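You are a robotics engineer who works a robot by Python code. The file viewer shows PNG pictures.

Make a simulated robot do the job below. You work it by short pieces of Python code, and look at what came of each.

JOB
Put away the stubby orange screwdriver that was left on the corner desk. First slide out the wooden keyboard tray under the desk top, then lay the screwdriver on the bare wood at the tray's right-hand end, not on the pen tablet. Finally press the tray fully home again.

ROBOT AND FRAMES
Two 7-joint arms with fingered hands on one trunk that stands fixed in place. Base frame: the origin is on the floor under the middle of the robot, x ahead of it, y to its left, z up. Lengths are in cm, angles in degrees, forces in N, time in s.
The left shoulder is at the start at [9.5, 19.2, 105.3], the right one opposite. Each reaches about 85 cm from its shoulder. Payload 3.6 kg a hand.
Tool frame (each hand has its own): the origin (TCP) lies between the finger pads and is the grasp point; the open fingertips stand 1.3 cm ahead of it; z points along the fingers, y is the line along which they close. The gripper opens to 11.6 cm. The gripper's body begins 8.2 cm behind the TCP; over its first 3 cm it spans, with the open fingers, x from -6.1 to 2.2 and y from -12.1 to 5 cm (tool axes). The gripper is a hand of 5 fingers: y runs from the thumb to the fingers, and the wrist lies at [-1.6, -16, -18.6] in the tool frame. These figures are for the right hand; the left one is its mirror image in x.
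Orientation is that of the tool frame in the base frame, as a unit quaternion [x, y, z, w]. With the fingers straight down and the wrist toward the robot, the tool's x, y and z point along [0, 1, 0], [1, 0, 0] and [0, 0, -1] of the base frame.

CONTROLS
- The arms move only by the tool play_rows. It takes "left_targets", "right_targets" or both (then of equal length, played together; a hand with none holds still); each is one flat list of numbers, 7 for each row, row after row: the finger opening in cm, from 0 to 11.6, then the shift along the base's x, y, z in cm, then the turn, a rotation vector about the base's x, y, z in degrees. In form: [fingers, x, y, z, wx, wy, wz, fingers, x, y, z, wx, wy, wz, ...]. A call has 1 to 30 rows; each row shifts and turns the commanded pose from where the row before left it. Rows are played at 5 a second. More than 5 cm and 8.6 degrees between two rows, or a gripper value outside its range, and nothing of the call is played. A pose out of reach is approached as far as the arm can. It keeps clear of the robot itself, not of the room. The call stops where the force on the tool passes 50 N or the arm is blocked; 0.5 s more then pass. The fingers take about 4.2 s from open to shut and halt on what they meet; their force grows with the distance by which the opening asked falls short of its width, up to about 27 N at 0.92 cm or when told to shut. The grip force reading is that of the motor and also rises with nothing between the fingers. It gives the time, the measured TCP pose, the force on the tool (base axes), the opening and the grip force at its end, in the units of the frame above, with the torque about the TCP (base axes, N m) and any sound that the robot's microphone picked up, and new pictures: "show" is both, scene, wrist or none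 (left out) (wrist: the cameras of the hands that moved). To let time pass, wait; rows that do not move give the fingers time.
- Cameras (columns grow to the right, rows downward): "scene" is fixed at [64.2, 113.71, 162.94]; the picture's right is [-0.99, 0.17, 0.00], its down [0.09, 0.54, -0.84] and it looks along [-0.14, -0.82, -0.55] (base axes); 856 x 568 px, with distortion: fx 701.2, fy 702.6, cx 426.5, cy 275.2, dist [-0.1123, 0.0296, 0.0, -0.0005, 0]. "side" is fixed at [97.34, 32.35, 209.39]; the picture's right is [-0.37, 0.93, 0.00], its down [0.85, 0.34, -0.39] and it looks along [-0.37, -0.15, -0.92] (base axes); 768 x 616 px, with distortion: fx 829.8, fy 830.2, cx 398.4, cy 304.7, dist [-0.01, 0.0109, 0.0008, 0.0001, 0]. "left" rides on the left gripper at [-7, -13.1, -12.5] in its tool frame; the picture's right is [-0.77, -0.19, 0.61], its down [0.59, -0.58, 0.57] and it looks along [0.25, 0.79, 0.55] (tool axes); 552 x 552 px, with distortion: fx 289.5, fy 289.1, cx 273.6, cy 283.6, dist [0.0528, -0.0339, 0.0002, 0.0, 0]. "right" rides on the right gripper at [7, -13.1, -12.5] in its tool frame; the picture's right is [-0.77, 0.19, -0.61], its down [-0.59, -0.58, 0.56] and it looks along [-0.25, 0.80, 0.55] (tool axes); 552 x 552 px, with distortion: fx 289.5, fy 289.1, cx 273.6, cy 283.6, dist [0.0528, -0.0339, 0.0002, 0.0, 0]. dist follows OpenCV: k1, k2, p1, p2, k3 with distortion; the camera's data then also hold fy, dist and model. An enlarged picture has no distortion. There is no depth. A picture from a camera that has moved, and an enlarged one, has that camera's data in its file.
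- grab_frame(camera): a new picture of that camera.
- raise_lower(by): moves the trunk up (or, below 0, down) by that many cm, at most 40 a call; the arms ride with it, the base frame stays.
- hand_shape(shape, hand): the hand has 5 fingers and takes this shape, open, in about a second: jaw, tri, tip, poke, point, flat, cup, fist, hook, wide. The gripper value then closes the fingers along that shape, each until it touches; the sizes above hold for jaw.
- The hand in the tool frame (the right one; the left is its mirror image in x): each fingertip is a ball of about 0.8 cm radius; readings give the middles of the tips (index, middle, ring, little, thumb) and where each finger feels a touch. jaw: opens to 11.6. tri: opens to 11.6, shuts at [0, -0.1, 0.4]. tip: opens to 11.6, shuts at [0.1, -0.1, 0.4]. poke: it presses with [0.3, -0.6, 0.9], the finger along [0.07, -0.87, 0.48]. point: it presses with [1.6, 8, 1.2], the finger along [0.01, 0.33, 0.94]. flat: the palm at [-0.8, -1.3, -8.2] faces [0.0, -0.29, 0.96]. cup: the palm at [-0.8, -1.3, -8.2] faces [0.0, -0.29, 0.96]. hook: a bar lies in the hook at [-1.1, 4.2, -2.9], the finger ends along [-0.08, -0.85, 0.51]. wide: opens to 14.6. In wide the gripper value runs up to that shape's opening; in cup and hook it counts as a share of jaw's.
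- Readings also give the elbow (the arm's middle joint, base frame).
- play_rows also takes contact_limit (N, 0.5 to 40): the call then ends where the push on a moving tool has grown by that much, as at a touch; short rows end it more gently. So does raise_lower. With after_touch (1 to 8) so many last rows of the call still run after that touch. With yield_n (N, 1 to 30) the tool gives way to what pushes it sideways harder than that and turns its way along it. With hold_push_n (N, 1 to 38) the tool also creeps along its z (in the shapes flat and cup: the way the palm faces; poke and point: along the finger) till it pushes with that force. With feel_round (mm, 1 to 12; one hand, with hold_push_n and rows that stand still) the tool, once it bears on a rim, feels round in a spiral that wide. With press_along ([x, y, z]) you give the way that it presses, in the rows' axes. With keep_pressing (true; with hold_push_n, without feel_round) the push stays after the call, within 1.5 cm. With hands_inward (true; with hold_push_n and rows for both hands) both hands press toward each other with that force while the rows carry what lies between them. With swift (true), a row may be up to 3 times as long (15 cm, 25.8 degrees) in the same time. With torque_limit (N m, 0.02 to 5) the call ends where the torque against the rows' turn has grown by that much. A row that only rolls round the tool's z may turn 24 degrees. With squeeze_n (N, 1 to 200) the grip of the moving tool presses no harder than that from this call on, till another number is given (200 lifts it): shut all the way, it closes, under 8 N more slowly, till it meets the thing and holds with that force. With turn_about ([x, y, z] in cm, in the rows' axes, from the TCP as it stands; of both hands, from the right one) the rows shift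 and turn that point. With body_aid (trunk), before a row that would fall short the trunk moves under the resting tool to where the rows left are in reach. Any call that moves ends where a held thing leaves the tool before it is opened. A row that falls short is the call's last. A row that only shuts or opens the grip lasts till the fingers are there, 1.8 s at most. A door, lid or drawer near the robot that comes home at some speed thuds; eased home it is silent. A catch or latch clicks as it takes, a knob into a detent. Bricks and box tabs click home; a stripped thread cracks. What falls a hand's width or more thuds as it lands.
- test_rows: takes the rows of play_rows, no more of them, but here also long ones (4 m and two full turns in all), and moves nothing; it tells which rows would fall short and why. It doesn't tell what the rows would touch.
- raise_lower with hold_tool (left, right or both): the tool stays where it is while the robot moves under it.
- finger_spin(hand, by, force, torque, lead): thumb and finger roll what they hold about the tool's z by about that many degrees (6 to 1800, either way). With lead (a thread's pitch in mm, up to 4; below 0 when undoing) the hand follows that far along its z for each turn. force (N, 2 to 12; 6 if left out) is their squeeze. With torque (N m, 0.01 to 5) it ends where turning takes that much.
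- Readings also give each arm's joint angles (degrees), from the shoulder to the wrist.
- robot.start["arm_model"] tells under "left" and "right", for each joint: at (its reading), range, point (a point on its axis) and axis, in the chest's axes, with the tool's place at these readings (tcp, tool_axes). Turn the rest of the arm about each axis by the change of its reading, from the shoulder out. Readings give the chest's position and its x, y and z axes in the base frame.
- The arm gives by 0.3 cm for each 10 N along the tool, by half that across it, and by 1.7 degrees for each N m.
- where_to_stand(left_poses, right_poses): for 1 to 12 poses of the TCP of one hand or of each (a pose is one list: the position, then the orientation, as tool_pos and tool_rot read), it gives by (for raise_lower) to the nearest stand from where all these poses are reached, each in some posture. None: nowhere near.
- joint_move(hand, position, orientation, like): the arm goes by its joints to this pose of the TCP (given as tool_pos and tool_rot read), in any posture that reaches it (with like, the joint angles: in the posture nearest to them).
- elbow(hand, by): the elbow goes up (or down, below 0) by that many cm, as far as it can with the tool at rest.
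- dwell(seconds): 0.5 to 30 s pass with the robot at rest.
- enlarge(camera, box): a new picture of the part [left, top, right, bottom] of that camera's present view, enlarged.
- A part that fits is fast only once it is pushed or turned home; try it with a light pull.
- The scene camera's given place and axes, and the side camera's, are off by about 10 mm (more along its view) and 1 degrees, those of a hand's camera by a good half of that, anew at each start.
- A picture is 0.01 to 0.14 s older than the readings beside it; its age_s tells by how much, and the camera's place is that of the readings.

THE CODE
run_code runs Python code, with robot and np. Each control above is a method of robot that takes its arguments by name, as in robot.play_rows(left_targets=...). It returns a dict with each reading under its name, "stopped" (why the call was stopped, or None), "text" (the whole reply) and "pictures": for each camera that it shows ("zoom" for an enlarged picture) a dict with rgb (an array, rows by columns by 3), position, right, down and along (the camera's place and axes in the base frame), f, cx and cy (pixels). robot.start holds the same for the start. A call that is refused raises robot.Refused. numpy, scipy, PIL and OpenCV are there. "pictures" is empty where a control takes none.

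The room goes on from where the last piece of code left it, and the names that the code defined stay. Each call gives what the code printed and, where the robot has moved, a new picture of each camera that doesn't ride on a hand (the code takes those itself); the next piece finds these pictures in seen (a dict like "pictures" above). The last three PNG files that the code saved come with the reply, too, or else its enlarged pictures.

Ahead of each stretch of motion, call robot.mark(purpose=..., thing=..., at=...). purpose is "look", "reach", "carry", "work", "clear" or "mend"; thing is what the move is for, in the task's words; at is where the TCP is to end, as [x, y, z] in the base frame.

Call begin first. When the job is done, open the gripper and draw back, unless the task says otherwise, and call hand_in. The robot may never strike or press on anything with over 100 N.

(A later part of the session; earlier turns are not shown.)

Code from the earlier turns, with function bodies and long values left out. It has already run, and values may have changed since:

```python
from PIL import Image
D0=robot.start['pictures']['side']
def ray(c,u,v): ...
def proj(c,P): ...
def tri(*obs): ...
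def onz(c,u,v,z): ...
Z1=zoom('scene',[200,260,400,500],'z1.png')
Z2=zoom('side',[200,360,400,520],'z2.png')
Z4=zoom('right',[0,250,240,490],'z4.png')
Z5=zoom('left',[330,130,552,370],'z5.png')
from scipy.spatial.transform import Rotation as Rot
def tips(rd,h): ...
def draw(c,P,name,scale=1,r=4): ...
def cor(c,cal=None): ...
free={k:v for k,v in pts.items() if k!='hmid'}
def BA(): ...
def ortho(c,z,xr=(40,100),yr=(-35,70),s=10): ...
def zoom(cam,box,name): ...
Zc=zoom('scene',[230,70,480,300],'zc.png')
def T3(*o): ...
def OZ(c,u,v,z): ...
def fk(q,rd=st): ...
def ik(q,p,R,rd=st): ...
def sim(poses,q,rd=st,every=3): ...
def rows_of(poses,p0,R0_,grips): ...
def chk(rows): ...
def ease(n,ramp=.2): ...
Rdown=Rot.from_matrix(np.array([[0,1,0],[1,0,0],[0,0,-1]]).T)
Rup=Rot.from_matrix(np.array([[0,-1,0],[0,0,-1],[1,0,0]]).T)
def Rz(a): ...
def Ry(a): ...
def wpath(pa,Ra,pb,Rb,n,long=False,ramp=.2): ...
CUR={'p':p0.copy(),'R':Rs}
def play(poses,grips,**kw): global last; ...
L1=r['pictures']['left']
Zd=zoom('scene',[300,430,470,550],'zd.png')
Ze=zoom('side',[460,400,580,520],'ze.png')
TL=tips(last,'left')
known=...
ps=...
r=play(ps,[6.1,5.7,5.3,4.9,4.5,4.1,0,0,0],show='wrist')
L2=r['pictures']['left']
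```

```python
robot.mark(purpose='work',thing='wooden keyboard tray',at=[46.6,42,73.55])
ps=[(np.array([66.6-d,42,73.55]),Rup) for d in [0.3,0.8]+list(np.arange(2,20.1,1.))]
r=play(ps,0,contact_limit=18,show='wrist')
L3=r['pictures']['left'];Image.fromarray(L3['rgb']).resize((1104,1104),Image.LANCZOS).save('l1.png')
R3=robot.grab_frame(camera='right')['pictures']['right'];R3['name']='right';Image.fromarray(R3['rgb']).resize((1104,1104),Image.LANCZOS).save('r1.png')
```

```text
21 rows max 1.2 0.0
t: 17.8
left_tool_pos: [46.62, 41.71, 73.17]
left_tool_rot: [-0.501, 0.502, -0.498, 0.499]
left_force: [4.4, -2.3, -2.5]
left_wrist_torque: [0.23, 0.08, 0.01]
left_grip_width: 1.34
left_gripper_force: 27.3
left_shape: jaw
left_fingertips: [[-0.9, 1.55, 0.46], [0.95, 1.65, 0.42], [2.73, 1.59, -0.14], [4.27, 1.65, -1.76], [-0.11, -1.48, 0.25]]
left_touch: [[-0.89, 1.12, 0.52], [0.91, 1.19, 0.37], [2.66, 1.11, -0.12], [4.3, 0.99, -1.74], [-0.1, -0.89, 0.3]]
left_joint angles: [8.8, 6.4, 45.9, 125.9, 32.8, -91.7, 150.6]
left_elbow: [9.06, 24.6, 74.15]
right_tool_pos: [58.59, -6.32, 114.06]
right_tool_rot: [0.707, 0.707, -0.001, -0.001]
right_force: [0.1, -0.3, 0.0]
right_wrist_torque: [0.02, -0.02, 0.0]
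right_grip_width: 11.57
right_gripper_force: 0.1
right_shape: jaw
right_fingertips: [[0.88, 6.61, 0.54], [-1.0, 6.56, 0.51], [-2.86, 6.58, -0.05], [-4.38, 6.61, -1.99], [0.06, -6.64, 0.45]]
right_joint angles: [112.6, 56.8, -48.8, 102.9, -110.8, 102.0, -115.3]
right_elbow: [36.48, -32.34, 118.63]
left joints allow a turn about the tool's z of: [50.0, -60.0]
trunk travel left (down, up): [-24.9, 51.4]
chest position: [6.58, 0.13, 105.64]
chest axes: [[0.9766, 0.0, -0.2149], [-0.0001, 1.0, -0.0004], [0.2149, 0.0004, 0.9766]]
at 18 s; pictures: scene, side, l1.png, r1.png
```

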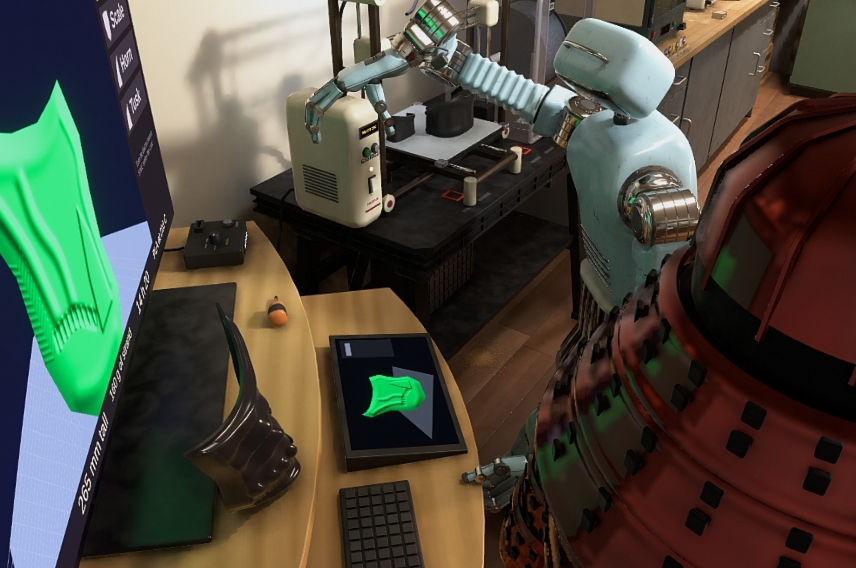

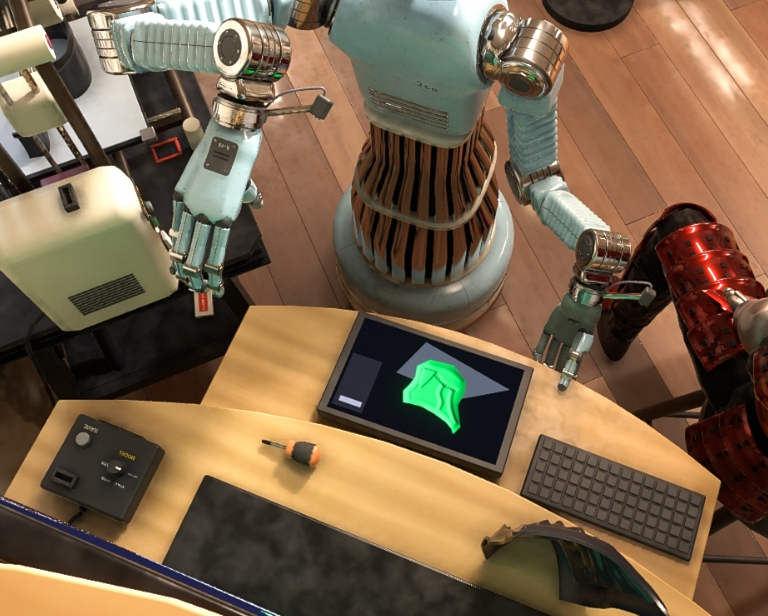

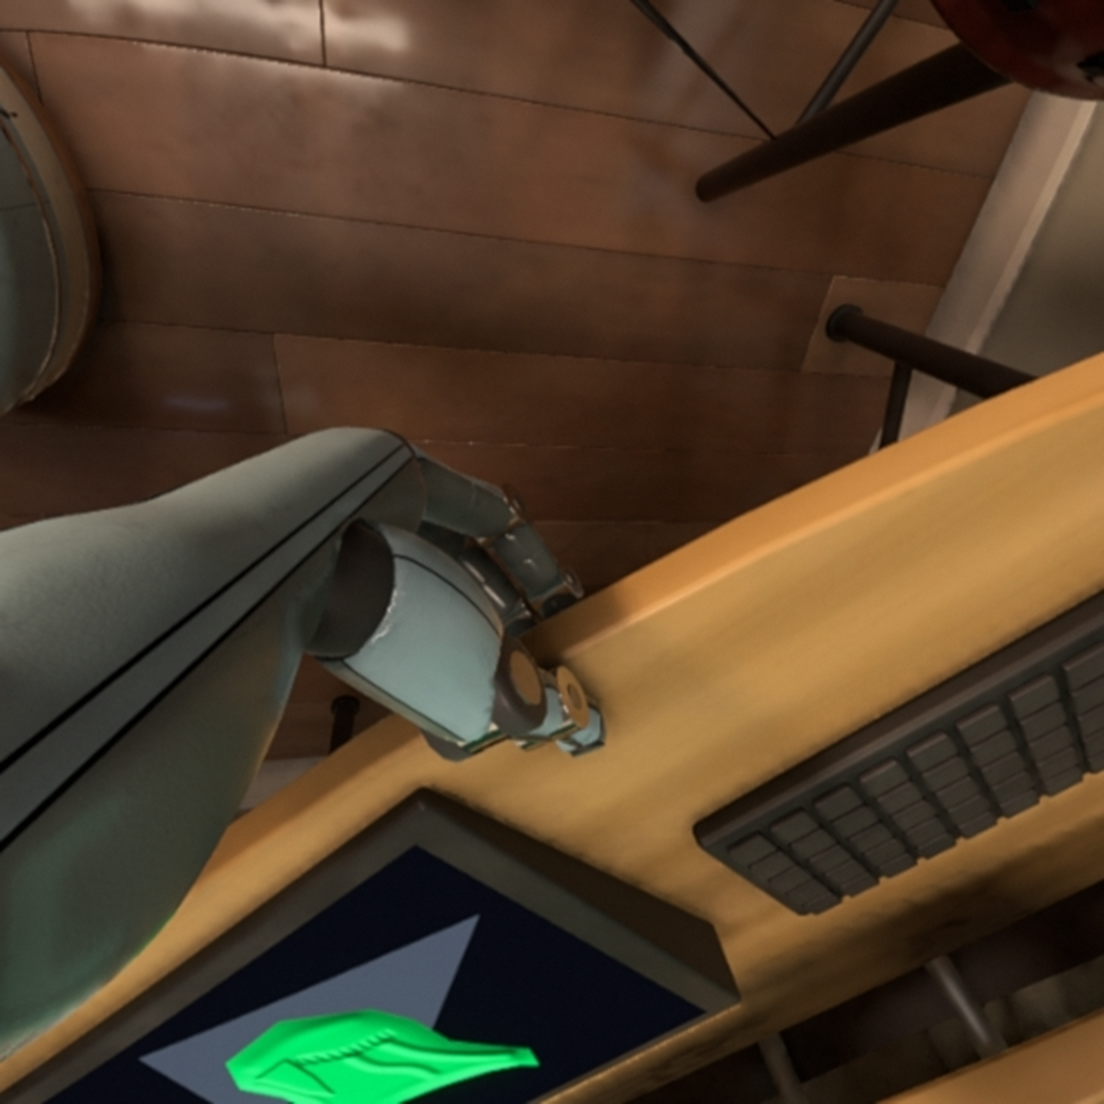

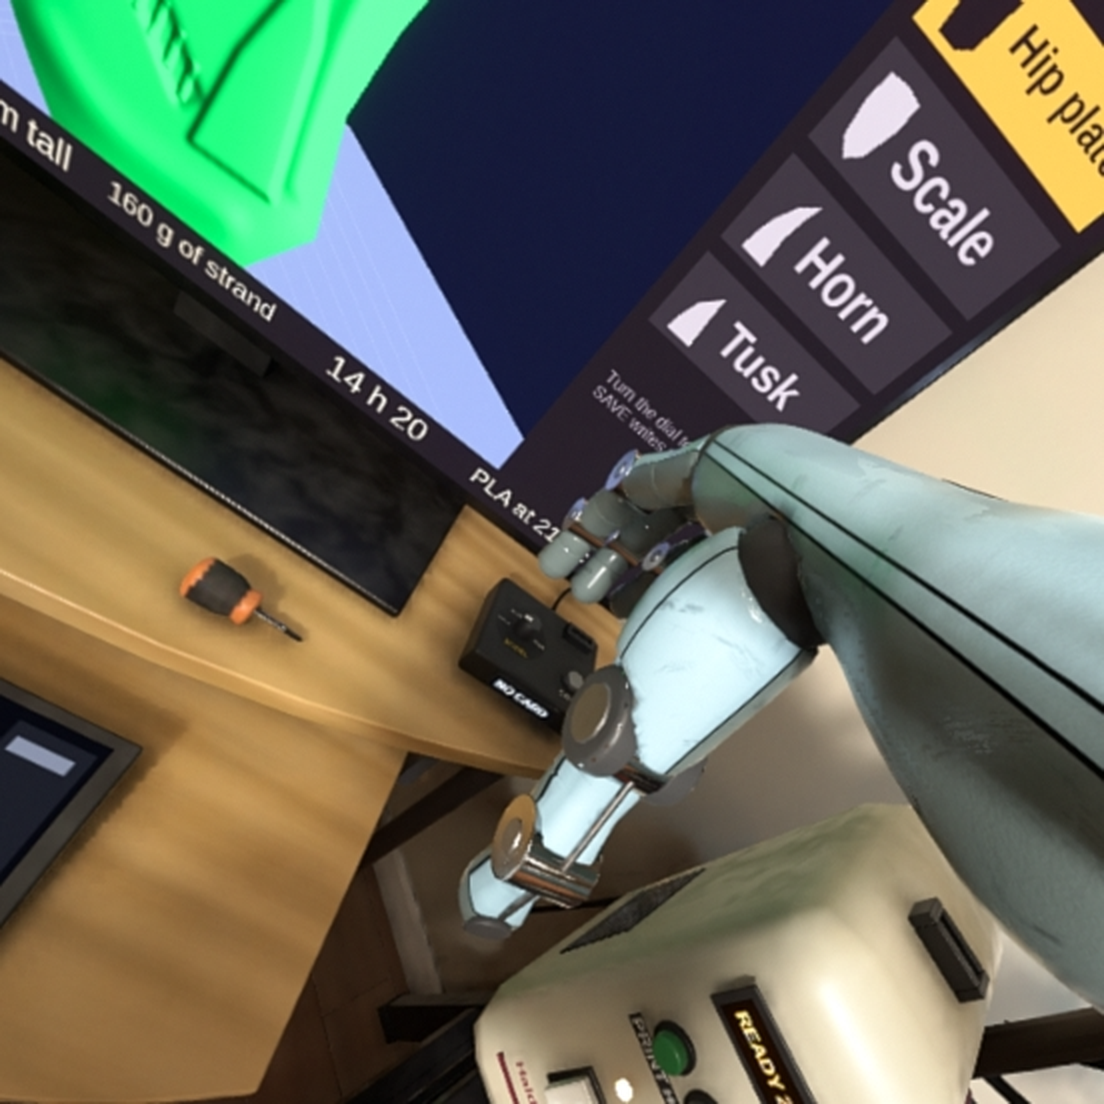

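```python
D1=seen['side'];D1['name']='side';S1=seen['scene'];S1['name']='scene'
Image.fromarray(ortho(D1,74.15,(25,90),(-30,85),10)).save('o1.png')
print('back edge',OZ(L3,760/2,1030/2,74.15),OZ(L3,1100/2,880/2,74.15))
print('corner R',T3((D1,249,305),(S1,389,288),(R3,258/2,1090/2)),'corner L',OZ(D1,721,482,74.15))
print('tablet back R',T3((D1,317,410),(S1,330,336),(R3,140/2,746/2)))
Zf=zoom('side',[650,400,768,540],'zf.png');Zg=zoom('scene',[340,200,500,330],'zg.png')
```

```text
back edge [86.73 29.84 74.15] [88.92 55.13 74.15]
corner R (array([ 52.82, -14.65,  73.53]), [0.14, 0.08, 0.12]) corner L [52.79 70.63 74.15]
tablet back R (array([66.67,  5.31, 77.44]), [0.09, 0.12, 0.04])
at 18 s; pictures: o1.png, zf.png, zg.png
```

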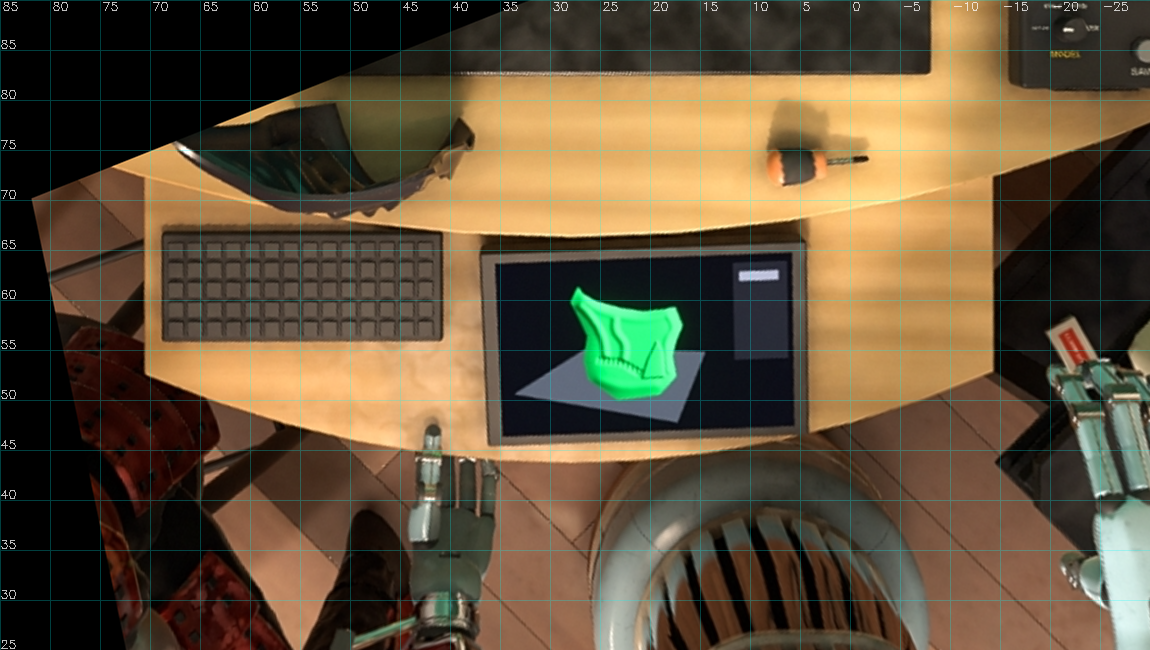

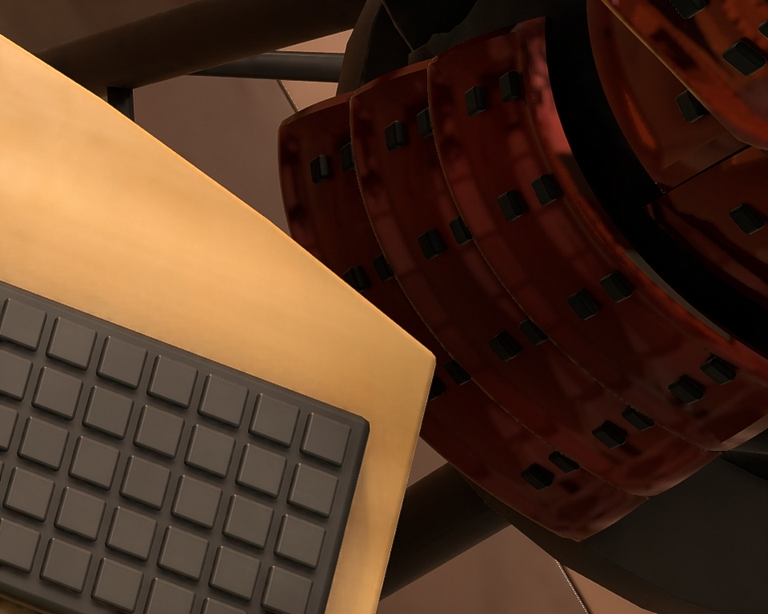

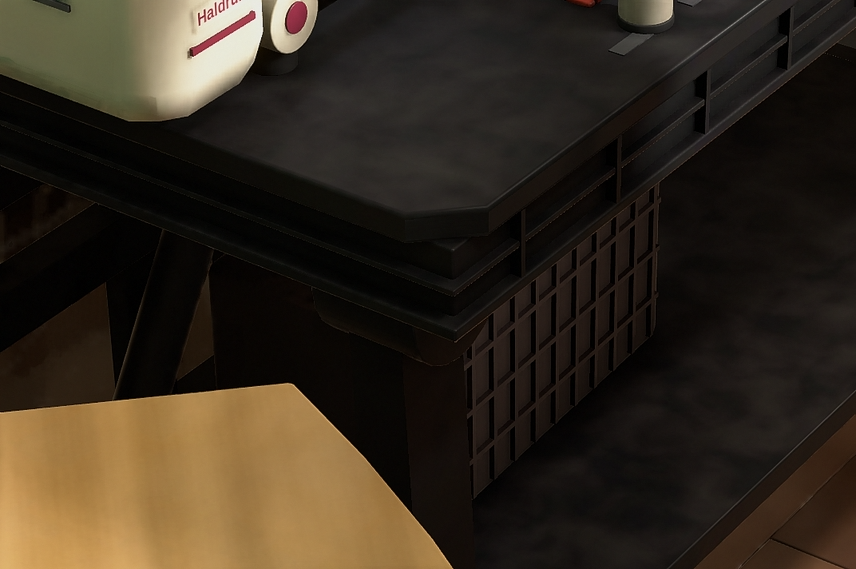

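```python
robot.mark(purpose='work',thing='wooden keyboard tray',at=[42.8,42,73.55])
ps=[(np.array([46.6-d,42,73.55]),Rup) for d in [0.4,0.9,1.4,1.9,2.4,2.9,3.4,3.8]]
r=play(ps,0,contact_limit=6)
```

```text
8 rows max 0.5 0.0
t: 19.8
left_tool_pos: [42.93, 41.77, 73.31]
left_tool_rot: [-0.501, 0.502, -0.499, 0.499]
left_force: [5.2, -2.3, -3.7]
left_wrist_torque: [0.23, 0.05, -0.01]
left_grip_width: 1.36
left_gripper_force: 27.1
left_shape: jaw
left_fingertips: [[-0.9, 1.55, 0.46], [1.0, 1.56, 0.42], [2.73, 1.59, -0.14], [4.32, 1.57, -1.72], [-0.11, -1.48, 0.25]]
left_touch: [[-0.85, 1.15, 0.38], [0.98, 1.07, 0.45], [2.69, 1.11, -0.08], [4.42, 1.04, -1.67], [-0.08, -0.91, 0.33]]
left_joint angles: [3.3, 4.8, 48.4, 130.4, 37.3, -92.0, 149.6]
left_elbow: [5.51, 23.9, 74.29]
right_tool_pos: [58.6, -6.3, 114.05]
right_tool_rot: [0.707, 0.707, -0.001, -0.001]
right_force: [-0.6, -0.3, -0.3]
right_wrist_torque: [0.01, -0.01, 0.01]
right_grip_width: 11.57
right_gripper_force: 0.0
right_shape: jaw
right_fingertips: [[0.88, 6.61, 0.54], [-1.0, 6.56, 0.51], [-2.86, 6.58, -0.05], [-4.38, 6.61, -1.99], [0.06, -6.64, 0.45]]
right_joint angles: [112.7, 56.7, -48.7, 102.8, -110.8, 102.0, -115.4]
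right_elbow: [36.48, -32.34, 118.63]
left joints allow a turn about the tool's z of: [40.0, -60.0]
trunk travel left (down, up): [-24.9, 51.4]
chest position: [6.6, 0.13, 105.6]
chest axes: [[0.9765, -0.0002, -0.2154], [0.0001, 1.0, -0.0005], [0.2154, 0.0004, 0.9765]]
at 20 s; pictures: scene, side
```

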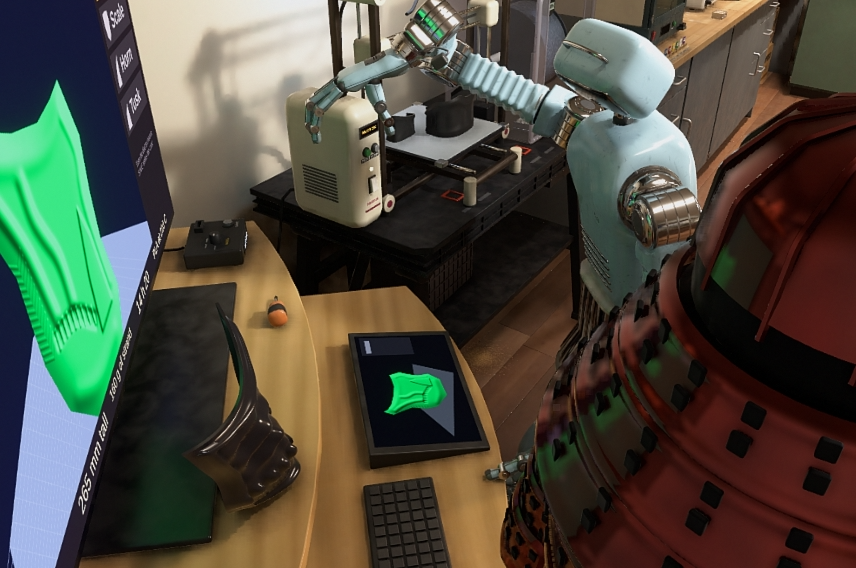

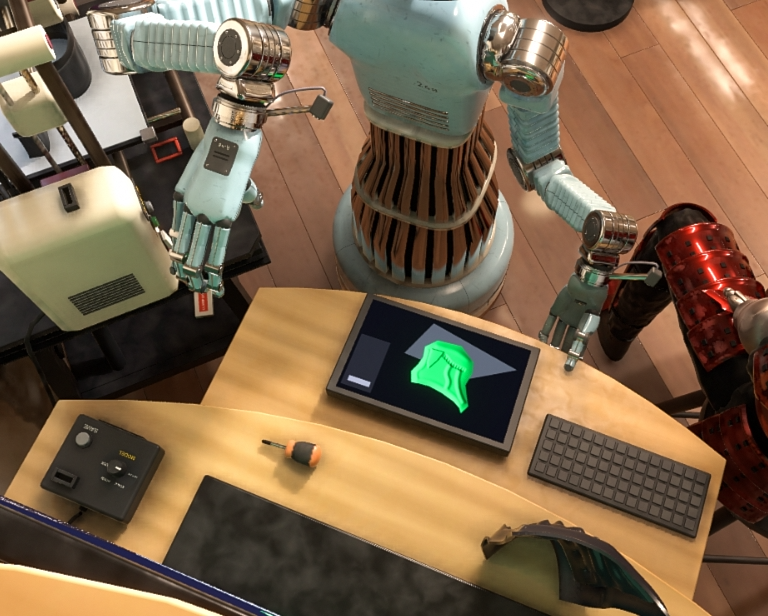

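```python
from scipy.interpolate import PchipInterpolator as PC
print('butt',OZ(Z2,465,372,85.8),'mid',OZ(Z2,398,359,85.7),'neck',OZ(Z2,330,337,85.4),'tip',OZ(Z2,238,312,85.0),'sides',OZ(Z2,410,314,85.7),OZ(Z2,390,401,85.7))
print('hmid',T3((Z2,398,359),(Z4,255,103),(Z5,298,160)),'shadow',T3((Z2,220,342),(Z4,353,158)),'desk corner',T3((D0,58,400),(Zc,182,376)))
def spl(keys):
    t=[k[0] for k in keys];P=np.array([k[1] for k in keys],float);return PC(t,P,axis=0)(np.arange(1,t[-1]+1))
Rg=Rz(5)*Rdown
rv=(Rg*Rup.inv()).as_rotvec()
if rv[0]<0: a=np.linalg.norm(rv);rv=rv/a*(a-2*np.pi)
print(np.degrees(rv))
P=spl([(0,[42.8,42,73.55]),(1,[41.8,42,73.55]),(3,[38.4,42,74.2]),(4,[37.9,42,76.2]),(8,[38.3,41.5,84]),(14,[46,35,92]),(21,[62,19.5,94]),(27,[73.8,9.1,93]),(30,[75.3,7.9,91.5])])
s=np.concatenate([np.zeros(3),ease(26,.12),[1]])
psA=[(p,Rot.from_rotvec(rv*k)*Rup) for p,k in zip(P,s)]
rows=rows_of(psA,CUR['p'],CUR['R'],6);chk(rows)
q=sim(psA,last['left_joint angles'],last,2)
print(robot.test_rows(left_targets=rows)['text'])
HB=np.array([[-.9,4.2,.5],[2.8,4.2,0],[4.4,4.4,-1.7],[0,-4.2,.5],[-1,6.5,-3.5],[3,6.5,-3.5],[5.5,5,-5],[-1.5,3,-8],[6,2,-9],[-7,-13.1,-12.5]])
for i,(p,R) in enumerate(psA):
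    H=p+R.apply(HB);print(i,'maxx',H[:9,0].max().round(1),'minz',H[:9,2].min().round(1),'cam',H[9].round(0))
pg=np.array([75.4,7.9,85.95])
Pp=spl([(0,pg),(3,[75,7.8,89.5]),(8,[66,2,90]),(13,[58.5,-4.3,85]),(17,[58,-5,77.5])])
s=np.concatenate([[0],ease(14,.15),[1,1]])
psB=[(p,Rz(5-90*k)*Rdown) for p,k in zip(Pp,s)]
q=sim([(pg,Rg)]+psB,q,last,2)
print(robot.test_rows(left_targets=rows_of(psA[2::2]+[(pg,Rg)]+psB[::2],CUR['p'],CUR['R'],6))['text'])
```

```text
butt [75.08 10.54 85.8 ] mid [75.56  7.86 85.7 ] neck [75.7   4.94 85.4 ] tip [76.07  1.03 85.  ] sides [73.75  7.56 85.7 ] [77.19  8.26 85.7 ]
hmid (array([75.52,  7.9 , 85.91]), [0.08, 0.17, 0.2]) shadow (array([77.31,  0.75, 84.28]), [0.04, 0.04]) desk corner (array([ 81.83, -32.  ,  83.81]), [0.04, 0.04])
[ 124.7201937     5.44540126 -124.7201937 ]
30 rows max 3.53 7.71
0 [41.8 42.  73.6] q [  2.   4.  50. 132.  39. -92. 149.] elb [ 5. 24. 74.] wr [23. 40. 90.] e 0.0
2 [38.4 42.  74.2] q [ -3.   3.  53. 136.  44. -93. 148.] elb [ 2. 23. 75.] wr [20. 40. 90.] e 0.0
4 [37.9 42.  78.2] q [ -2.   9.  55. 140.  48. -99. 150.] elb [ 2. 27. 75.] wr [19. 41. 94.] e 0.0
6 [38.1 41.7 82.3] q [  -2.   17.   56.  142.   53. -103.  146.] elb [ 3. 31. 77.] wr [19. 41. 98.] e 0.0
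8 [38.8 41.1 85.6] q [  -2.   26.   57.  143.   57. -105.  139.] elb [ 3. 35. 79.] wr [ 20.  41. 102.] e 0.0
10 [41.1 39.2 88.8] q [   1.   35.   53.  144.   58. -106.  135.] elb [ 6. 39. 81.] wr [ 22.  39. 105.] e 0.0
12 [44.3 36.5 91.3] q [   7.   45.   45.  143.   57. -107.  131.] elb [10. 43. 84.] wr [ 26.  37. 108.] e 0.0
14 [47.8 33.3 92.5] q [  14.   53.   33.  141.   55. -105.  125.] elb [14. 45. 87.] wr [ 30.  34. 109.] e 0.0
16 [52.3 28.9 93.3] q [  27.   59.   16.  137.   50. -104.  120.] elb [19. 45. 91.] wr [ 34.  30. 110.] e 0.0
18 [57.3 24.  93.8] q [  43.   59.   -2.  129.   45. -103.  111.] elb [26. 43. 93.] wr [ 40.  25. 111.] e 0.0
20 [62.  19.5 94. ] q [  56.   55.  -16.  120.   41. -101.   99.] elb [31. 40. 96.] wr [ 45.  21. 112.] e 0.0
22 [66.6 15.4 93.9] q [ 67.  51. -27. 108.  37. -97.  86.] elb [35. 37. 98.] wr [ 50.  16. 112.] e 0.0
24 [71.  11.5 93.5] q [ 76.  45. -36.  95.  35. -91.  71.] elb [ 38.  33. 100.] wr [ 55.  12. 112.] e 0.0
26 [73.8  9.1 93. ] q [ 82.  41. -42.  86.  35. -85.  58.] elb [ 40.  30. 101.] wr [ 58.   9. 112.] e 0.0
28 [75.1  8.1 92.1] q [ 83.  39. -44.  81.  35. -82.  53.] elb [ 40.  28. 101.] wr [ 59.   8. 111.] e 0.0
29 [75.3  7.9 91.5] q [ 83.  38. -44.  80.  34. -81.  53.] elb [ 40.  28. 101.] wr [ 59.   8. 110.] e 0.0
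every row is in reach
left fingertips at the last pose, as now bent (base frame): [[76.9, 7.1, 91.1], [76.8, 9.0, 91.1], [76.6, 10.7, 91.6], [76.5, 12.4, 93.2], [73.8, 7.6, 91.2]]
0 maxx 42.3 minz 67.0 cam [29. 49. 87.]
1 maxx 40.5 minz 67.2 cam [27. 49. 87.]
2 maxx 38.9 minz 67.7 cam [26. 49. 87.]
3 maxx 38.4 minz 69.7 cam [26. 49. 89.]
4 maxx 38.5 minz 71.6 cam [26. 49. 92.]
5 maxx 38.6 minz 73.5 cam [27. 49. 94.]
6 maxx 38.9 minz 75.4 cam [27. 48. 97.]
7 maxx 39.2 minz 77.1 cam [28. 48. 99.]
8 maxx 39.9 minz 78.9 cam [ 29.  47. 102.]
9 maxx 41.0 minz 80.7 cam [ 31.  45. 104.]
10 maxx 42.6 minz 82.6 cam [ 33.  43. 106.]
11 maxx 44.4 minz 84.4 cam [ 35.  41. 108.]
12 maxx 46.4 minz 85.9 cam [ 37.  39. 109.]
13 maxx 48.3 minz 86.9 cam [ 39.  36. 110.]
14 maxx 50.4 minz 87.7 cam [ 40.  34. 110.]
15 maxx 52.8 minz 88.5 cam [ 43.  31. 111.]
16 maxx 55.4 minz 89.3 cam [ 45.  27. 111.]
17 maxx 58.1 minz 90.1 cam [ 47.  24. 111.]
18 maxx 61.2 minz 90.7 cam [ 50.  20. 111.]
19 maxx 64.2 minz 91.2 cam [ 52.  17. 111.]
20 maxx 66.9 minz 91.7 cam [ 54.  14. 111.]
21 maxx 69.6 minz 92.0 cam [ 55.  11. 110.]
22 maxx 72.4 minz 92.3 cam [ 57.   9. 109.]
23 maxx 75.0 minz 92.5 cam [ 59.   6. 109.]
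24 maxx 77.4 minz 92.7 cam [ 60.   4. 108.]
25 maxx 79.2 minz 92.8 cam [ 61.   2. 107.]
26 maxx 80.4 minz 92.5 cam [ 62.   1. 106.]
27 maxx 81.1 minz 92.1 cam [ 62.   0. 105.]
28 maxx 81.6 minz 91.6 cam [ 63.  -0. 105.]
29 maxx 81.9 minz 91.0 cam [ 63.  -0. 104.]
0 [75.4  7.9 86. ] q [ 78.  37. -46.  80.  31. -77.  56.] elb [40. 28. 98.] wr [ 59.   8. 105.] e 0.0
2 [75.2  7.9 88.8] q [ 80.  38. -45.  81.  34. -78.  53.] elb [ 40.  29. 100.] wr [ 59.   9. 107.] e 0.0
4 [74.2  7.4 89.7] q [ 78.  43. -43.  84.  43. -71.  40.] elb [ 39.  31. 100.] wr [ 59.  12. 108.] e 0.0
6 [70.2  4.9 89.9] q [ 75.  46. -41.  91.  53. -67.  29.] elb [38. 33. 99.] wr [ 56.  13. 109.] e 0.0
8 [66.  2. 90.] q [ 73.  48. -39.  96.  63. -65.  16.] elb [37. 34. 99.] wr [ 55.  14. 109.] e 0.0
10 [62.3 -0.9 88.9] q [ 72.  47. -39.  97.  74. -63.   1.] elb [37. 34. 98.] wr [ 54.  13. 108.] e 0.0
12 [59.2 -3.6 86.4] q [ 70.  43. -39.  94.  83. -64. -17.] elb [37. 33. 96.] wr [ 55.  12. 105.] e 0.0
14 [58.3 -4.6 83.5] q [ 69.  38. -39.  85.  92. -67. -36.] elb [37. 31. 95.] wr [ 58.  12. 102.] e 0.0
16 [58.  -4.9 79.7] q [ 67.  36. -40.  83.  91. -66. -42.] elb [37. 30. 93.] wr [58. 11. 98.] e 0.0
17 [58.  -5.  77.5] q [ 65.  35. -41.  81.  91. -64. -44.] elb [36. 30. 92.] wr [58. 11. 96.] e 0.0
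every row is in reach
left fingertips at the last pose, as now bent (base frame): [[57.2, -6.6, 77.1], [59.1, -6.5, 77.1], [60.8, -6.4, 77.6], [62.5, -6.3, 79.2], [57.7, -3.6, 77.2]]
at 20 s; pictures: scene, side
```

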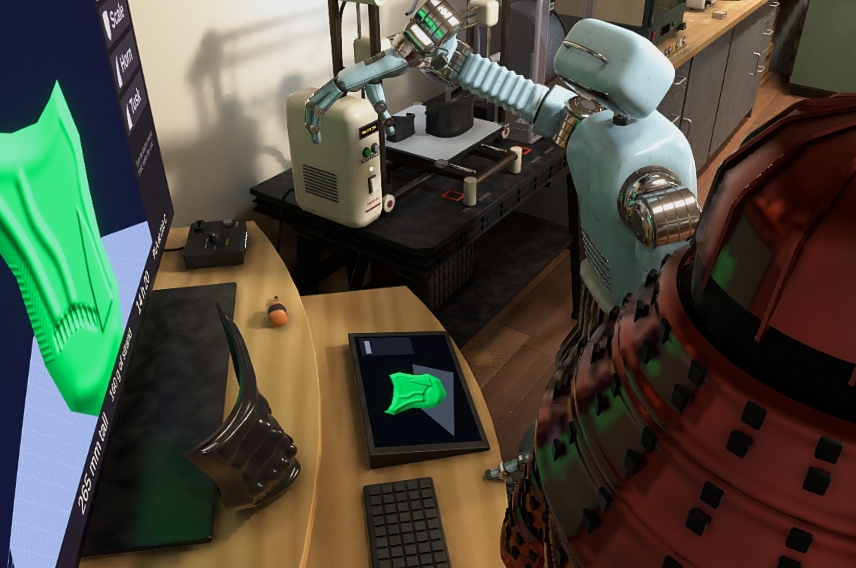

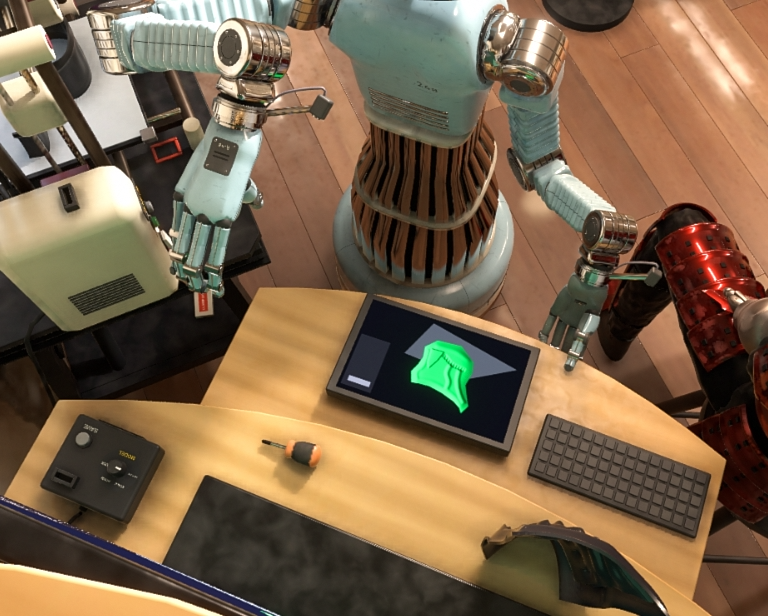

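```python
P=spl([(0,[42.8,42,73.55]),(1,[41.8,42,73.55]),(3,[38.4,42,74.2]),(4,[37.9,42.1,76.2]),(8,[38.7,42.4,84]),(14,[48,36.3,90.5]),(21,[63,19.5,92.5]),(27,[74,9.0,91.8]),(30,[75.4,7.9,90.5])])
s=np.concatenate([np.zeros(3),ease(26,.12),[1]])
psA=[(p,Rot.from_rotvec(rv*k)*Rup) for p,k in zip(P,s)]
for i,(p,R) in enumerate(psA[:12]):
    H=p+R.apply(HB);print(i,H[:9,0].max().round(1),H[:9,2].min().round(1),end=' | ')
t=robot.test_rows(left_targets=rows_of(psA,CUR['p'],CUR['R'],6))['text'];print(t)
assert t.startswith('every row')
robot.mark(purpose='clear',thing='wooden keyboard tray',at=[42.8,42,73.55])
r=robot.play_rows(left_targets=[4.0,0,0,0,0,0,0]);print(r['left_grip_width'],r['left_force'],r.get('left_touch'))
assert r['left_grip_width']>3
robot.mark(purpose='reach',thing='stubby orange screwdriver',at=[75.4,7.9,90.5])
r=play(psA,[4.5]*10+[5,5.5,6]+[6.5]*17,show='wrist')
L4=r['pictures']['left'];Image.fromarray(L4['rgb']).resize((1104,1104),Image.LANCZOS).save('l1.png')
```

```text
0 42.3 67.0 | 1 40.5 67.2 | 2 38.9 67.7 | 3 38.4 69.7 | 4 38.5 71.6 | 5 38.8 73.6 | 6 39.1 75.5 | 7 39.6 77.1 | 8 40.5 78.6 | 9 41.9 80.2 | 10 43.8 81.7 | 11 45.9 83.2 | every row is in reach
left fingertips at the last pose, as now bent (base frame): [[76.9, 7.1, 90.1], [76.9, 9.0, 90.1], [76.7, 10.7, 90.6], [76.6, 12.4, 92.2], [73.9, 7.6, 90.2]]
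4.0 [-0.3, 0.3, 0.3] None
30 rows max 3.57 7.71
t: 28.6
left_tool_pos: [75.44, 7.91, 90.53]
left_tool_rot: [0.675, 0.738, -0.001, -0.002]
left_force: [-0.6, 0.1, -0.3]
left_wrist_torque: [-0.02, 0.02, -0.04]
left_grip_width: 6.4
left_gripper_force: 0.2
left_shape: jaw
left_fingertips: [[-0.94, 3.96, 0.39], [0.94, 4.02, 0.36], [2.78, 4.03, -0.1], [4.42, 4.37, -1.6], [-0.03, -4.12, 0.5]]
left_joint angles: [84.0, 39.3, -48.0, 79.5, 36.4, -79.0, 55.4]
left_elbow: [40.08, 28.62, 101.67]
right_tool_pos: [58.71, -6.13, 114.08]
right_tool_rot: [0.707, 0.707, -0.001, -0.001]
right_force: [-0.3, 0.2, 0.7]
right_wrist_torque: [0.01, 0.01, 0.04]
right_grip_width: 11.57
right_gripper_force: 0.0
right_shape: jaw
right_fingertips: [[0.88, 6.61, 0.54], [-1.0, 6.56, 0.51], [-2.86, 6.58, -0.05], [-4.38, 6.61, -1.99], [0.06, -6.64, 0.45]]
right_joint angles: [112.6, 56.7, -48.8, 102.8, -110.8, 102.0, -115.3]
right_elbow: [36.48, -32.34, 118.63]
left joints allow a turn about the tool's z of: [70.0, -40.0]
trunk travel left (down, up): [-24.9, 51.4]
chest position: [6.47, -0.05, 105.54]
chest axes: [[0.9767, 0.0001, -0.2144], [-0.0001, 1.0, 0.0001], [0.2144, -0.0001, 0.9767]]
at 29 s; pictures: scene, side, l1.png
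```

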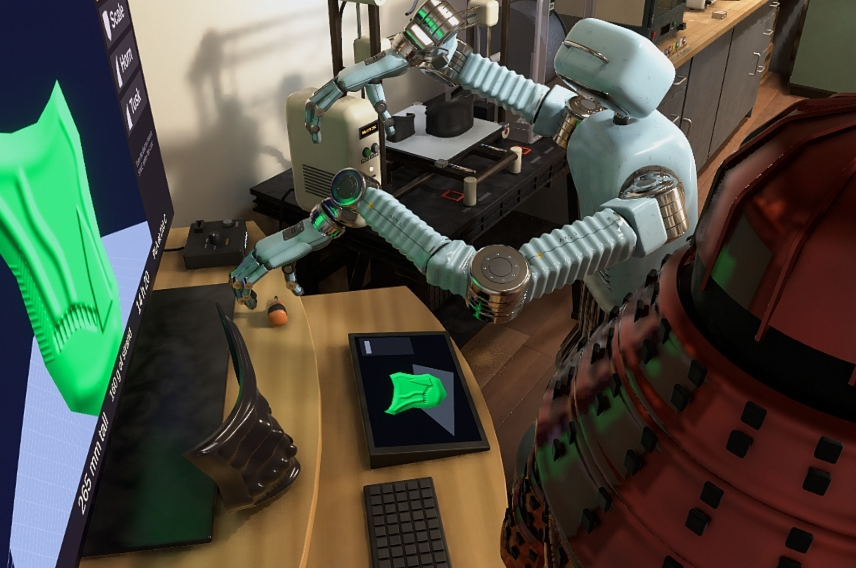

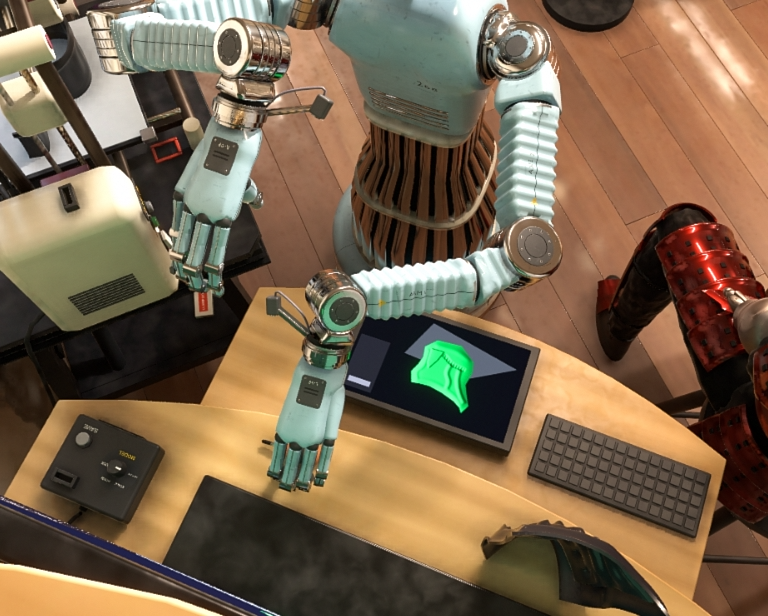

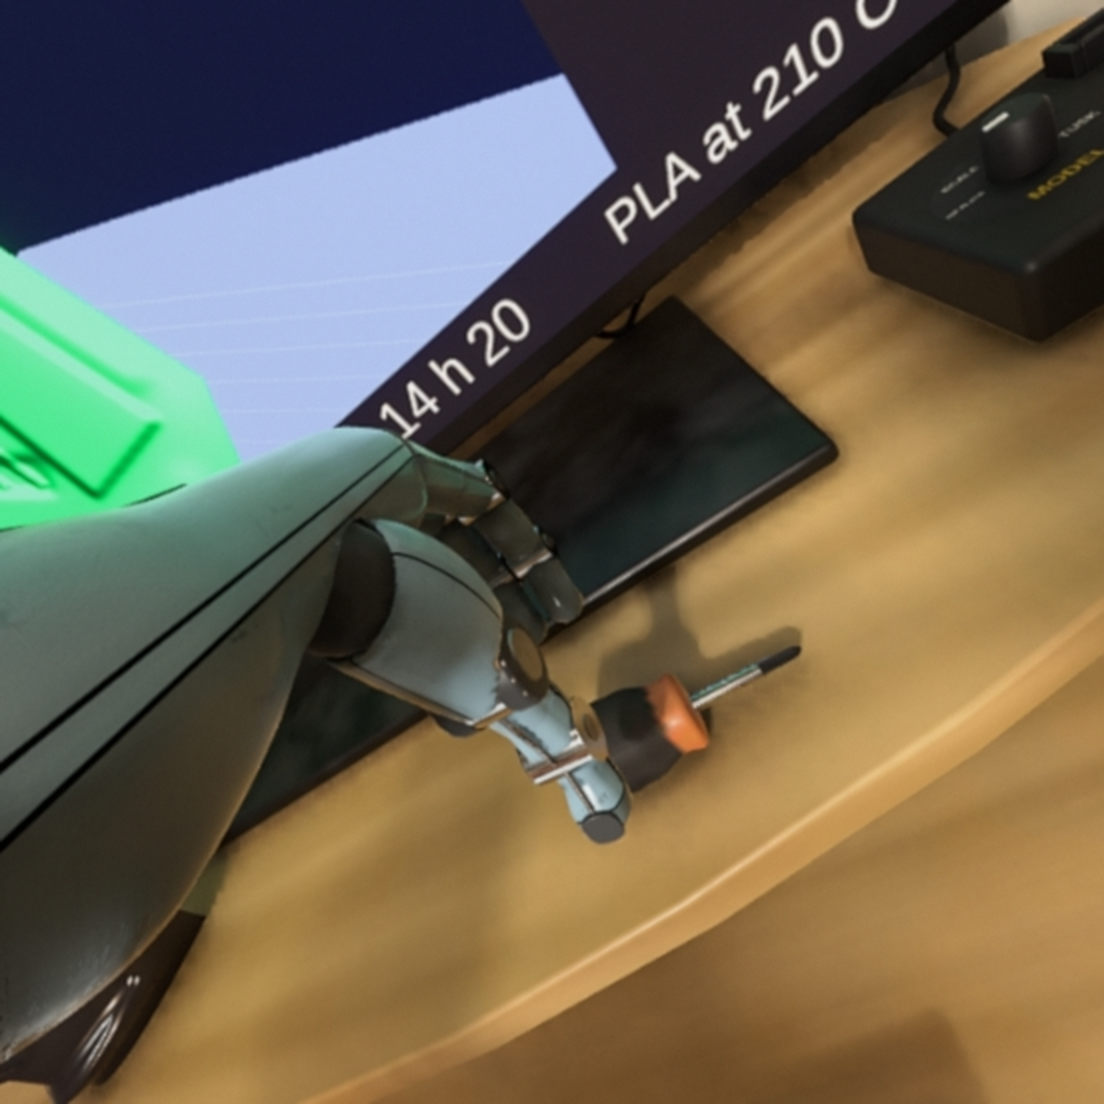

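```python
free['tip'].append((L4,799/2-.25,650/2-.25));free['mat'].append((L4,834/2-.25,445/2-.25))
free['shadow']=[(Z2,220,342),(Z4,353,158),(L4,800/2,631/2)]
free['neck']=[(Z2,330,337),(Z4,294,129),(L4,692/2,702/2)]
TL4=tips(last,'left')
known+=[(L4,599/2,805/2,TL4[4],3),(L4,560/2,601/2,TL4[0],2)]
BA()
print('mid',T3((Z2,398,359),(Z4,255,103),(Z5,298,160),(L4,625/2,741/2)))
Zh=zoom('scene',[215,250,335,340],'zh.png');draw(cor(Zh),np.vstack([TL4,[75.5,7.9,85.8]]),'zh.png')
Zi=zoom('right',[40,220,200,380],'zi.png');draw(cor(Zi),np.vstack([TL4,[75.5,7.9,85.8]]),'zi.png',1.5)
```

```text
scene [ 0.14  0.36  0.76 -0.39 -0.75  0.35]
side [ 0.12 -1.    0.19 -0.23 -0.13  0.22]
left [-0.58 -0.29 -0.47  0.19  0.07 -0.18]
right [ 0.27 -0.15 -0.53 -0.02  0.26  0.41]
tip [76.11  1.1  85.19] [0.08 0.07 0.11]
mat [83.92 -4.44 85.55] [0.09 0.09 0.11]
tabR [66.88  4.64 74.81] [0.07 0.07 0.13]
tabL [65.7  36.33 75.12] [0.07 0.06 0.08]
scrR [67.88  6.13 75.26] [0.07 0.07 0.13]
scrL [66.82 35.04 75.57] [0.09 0.07 0.09]
tri [71.1  33.84 76.24] [0.16 0.08 0.12]
shadow [77.35  0.79 84.38] [0.08 0.07 0.13]
neck [75.76  5.15 85.84] [0.08 0.06 0.12]
cost 24.495197815254546 1.901647915702572
mid (array([75.49,  8.01, 86.1 ]), [0.14, 0.11, 0.25, 0.15])
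at 29 s; pictures: zh.png, zi.png
```

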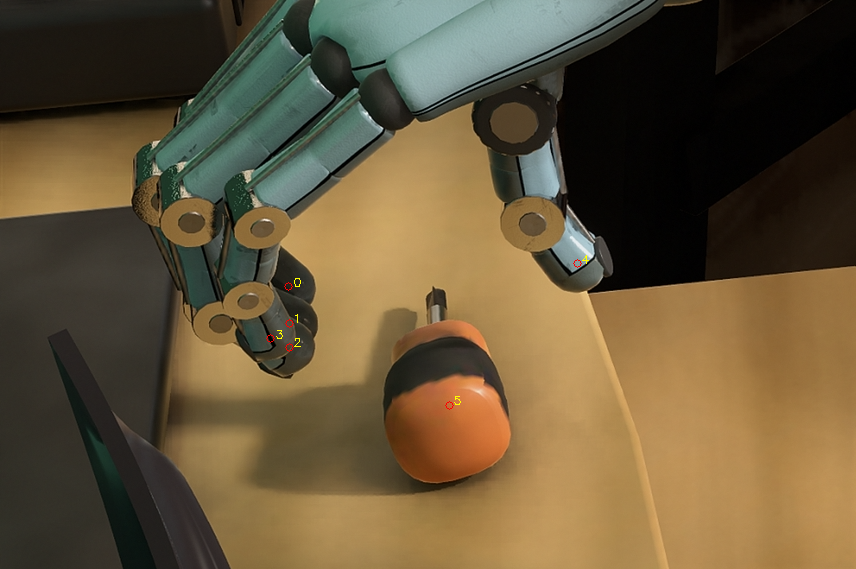

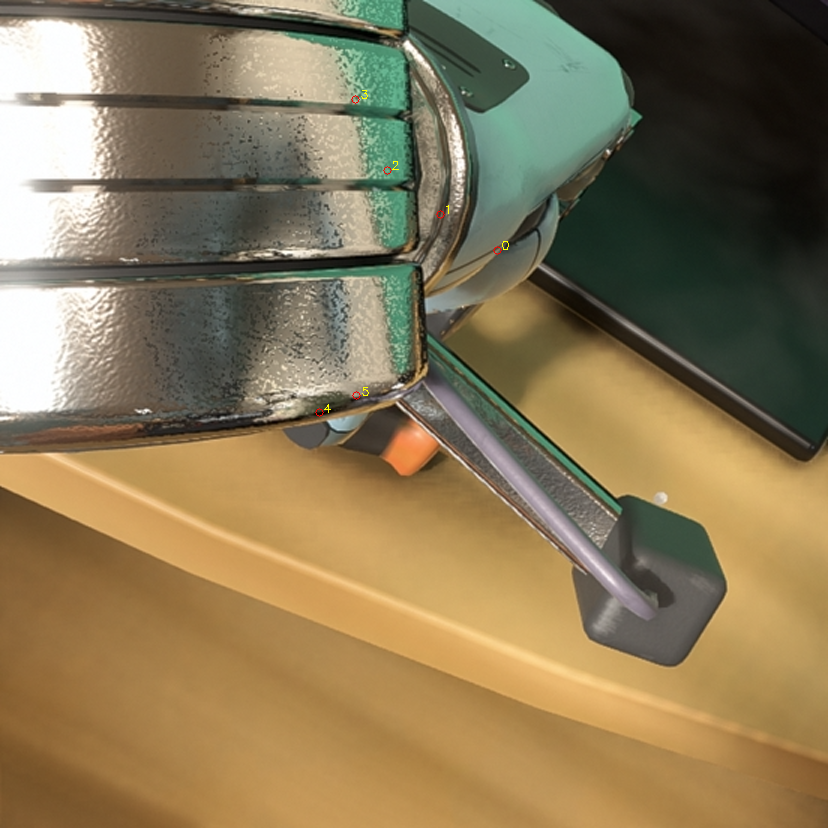

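```python
pg=np.array([75.5,8.0,86.2])
robot.mark(purpose='reach',thing='stubby orange screwdriver',at=list(pg))
a=CUR['p'].copy()
ps=[(a+(pg-a)*k,Rg) for k in (.2,.48,.74,.92,1,1,1,1)]
r=play(ps,[6.5,6.1,5.7,5.3,4.9,2.5,2.5,2.5],squeeze_n=12,show='wrist')
L5=r['pictures']['left'];Image.fromarray(L5['rgb']).resize((1104,1104),Image.LANCZOS).save('l1.png')
Zh=zoom('scene',[215,250,335,340],'zh.png')
```

```text
8 rows max 1.2 0.0
t: 31.4
left_tool_pos: [75.41, 8.04, 86.16]
left_tool_rot: [0.675, 0.738, -0.002, -0.002]
left_force: [1.0, -0.4, -0.4]
left_mean force: [-0.75, 0.05, -0.17]
left_wrist_torque: [0.0, -0.03, 0.0]
left_grip_width: 2.83
left_gripper_force: 11.0
left_shape: jaw
left_fingertips: [[-0.82, 2.3, 0.55], [0.86, 2.51, 0.4], [2.68, 1.81, -0.02], [4.33, 1.97, -1.76], [0.0, -2.2, 0.39]]
left_touch: [[-0.72, 1.74, 0.32], [0.87, 1.9, 0.33], [2.24, 1.44, -0.07], -, [-0.19, -1.45, -0.1]]
left_joint angles: [79.8, 38.3, -49.1, 79.3, 32.9, -75.4, 57.1]
left_elbow: [39.57, 28.15, 99.68]
right_tool_pos: [58.7, -6.12, 114.08]
right_tool_rot: [0.707, 0.707, -0.001, -0.001]
right_force: [0.4, -0.5, -1.0]
right_mean force: [-0.19, 0.16, 0.28]
right_wrist_torque: [-0.04, -0.02, -0.02]
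right_grip_width: 11.57
right_gripper_force: 0.1
right_shape: jaw
right_fingertips: [[0.88, 6.61, 0.54], [-1.0, 6.56, 0.51], [-2.86, 6.58, -0.05], [-4.38, 6.61, -1.99], [0.06, -6.64, 0.45]]
right_joint angles: [112.6, 56.7, -48.8, 102.8, -110.8, 102.0, -115.3]
right_elbow: [36.48, -32.34, 118.63]
left joints allow a turn about the tool's z of: [70.0, -50.0]
trunk travel left (down, up): [-24.9, 51.4]
chest position: [6.47, -0.04, 105.54]
chest axes: [[0.9768, 0.0001, -0.2143], [-0.0001, 1.0, 0.0], [0.2143, 0.0, 0.9768]]
at 31 s; pictures: scene, side, l1.png, zh.png
```

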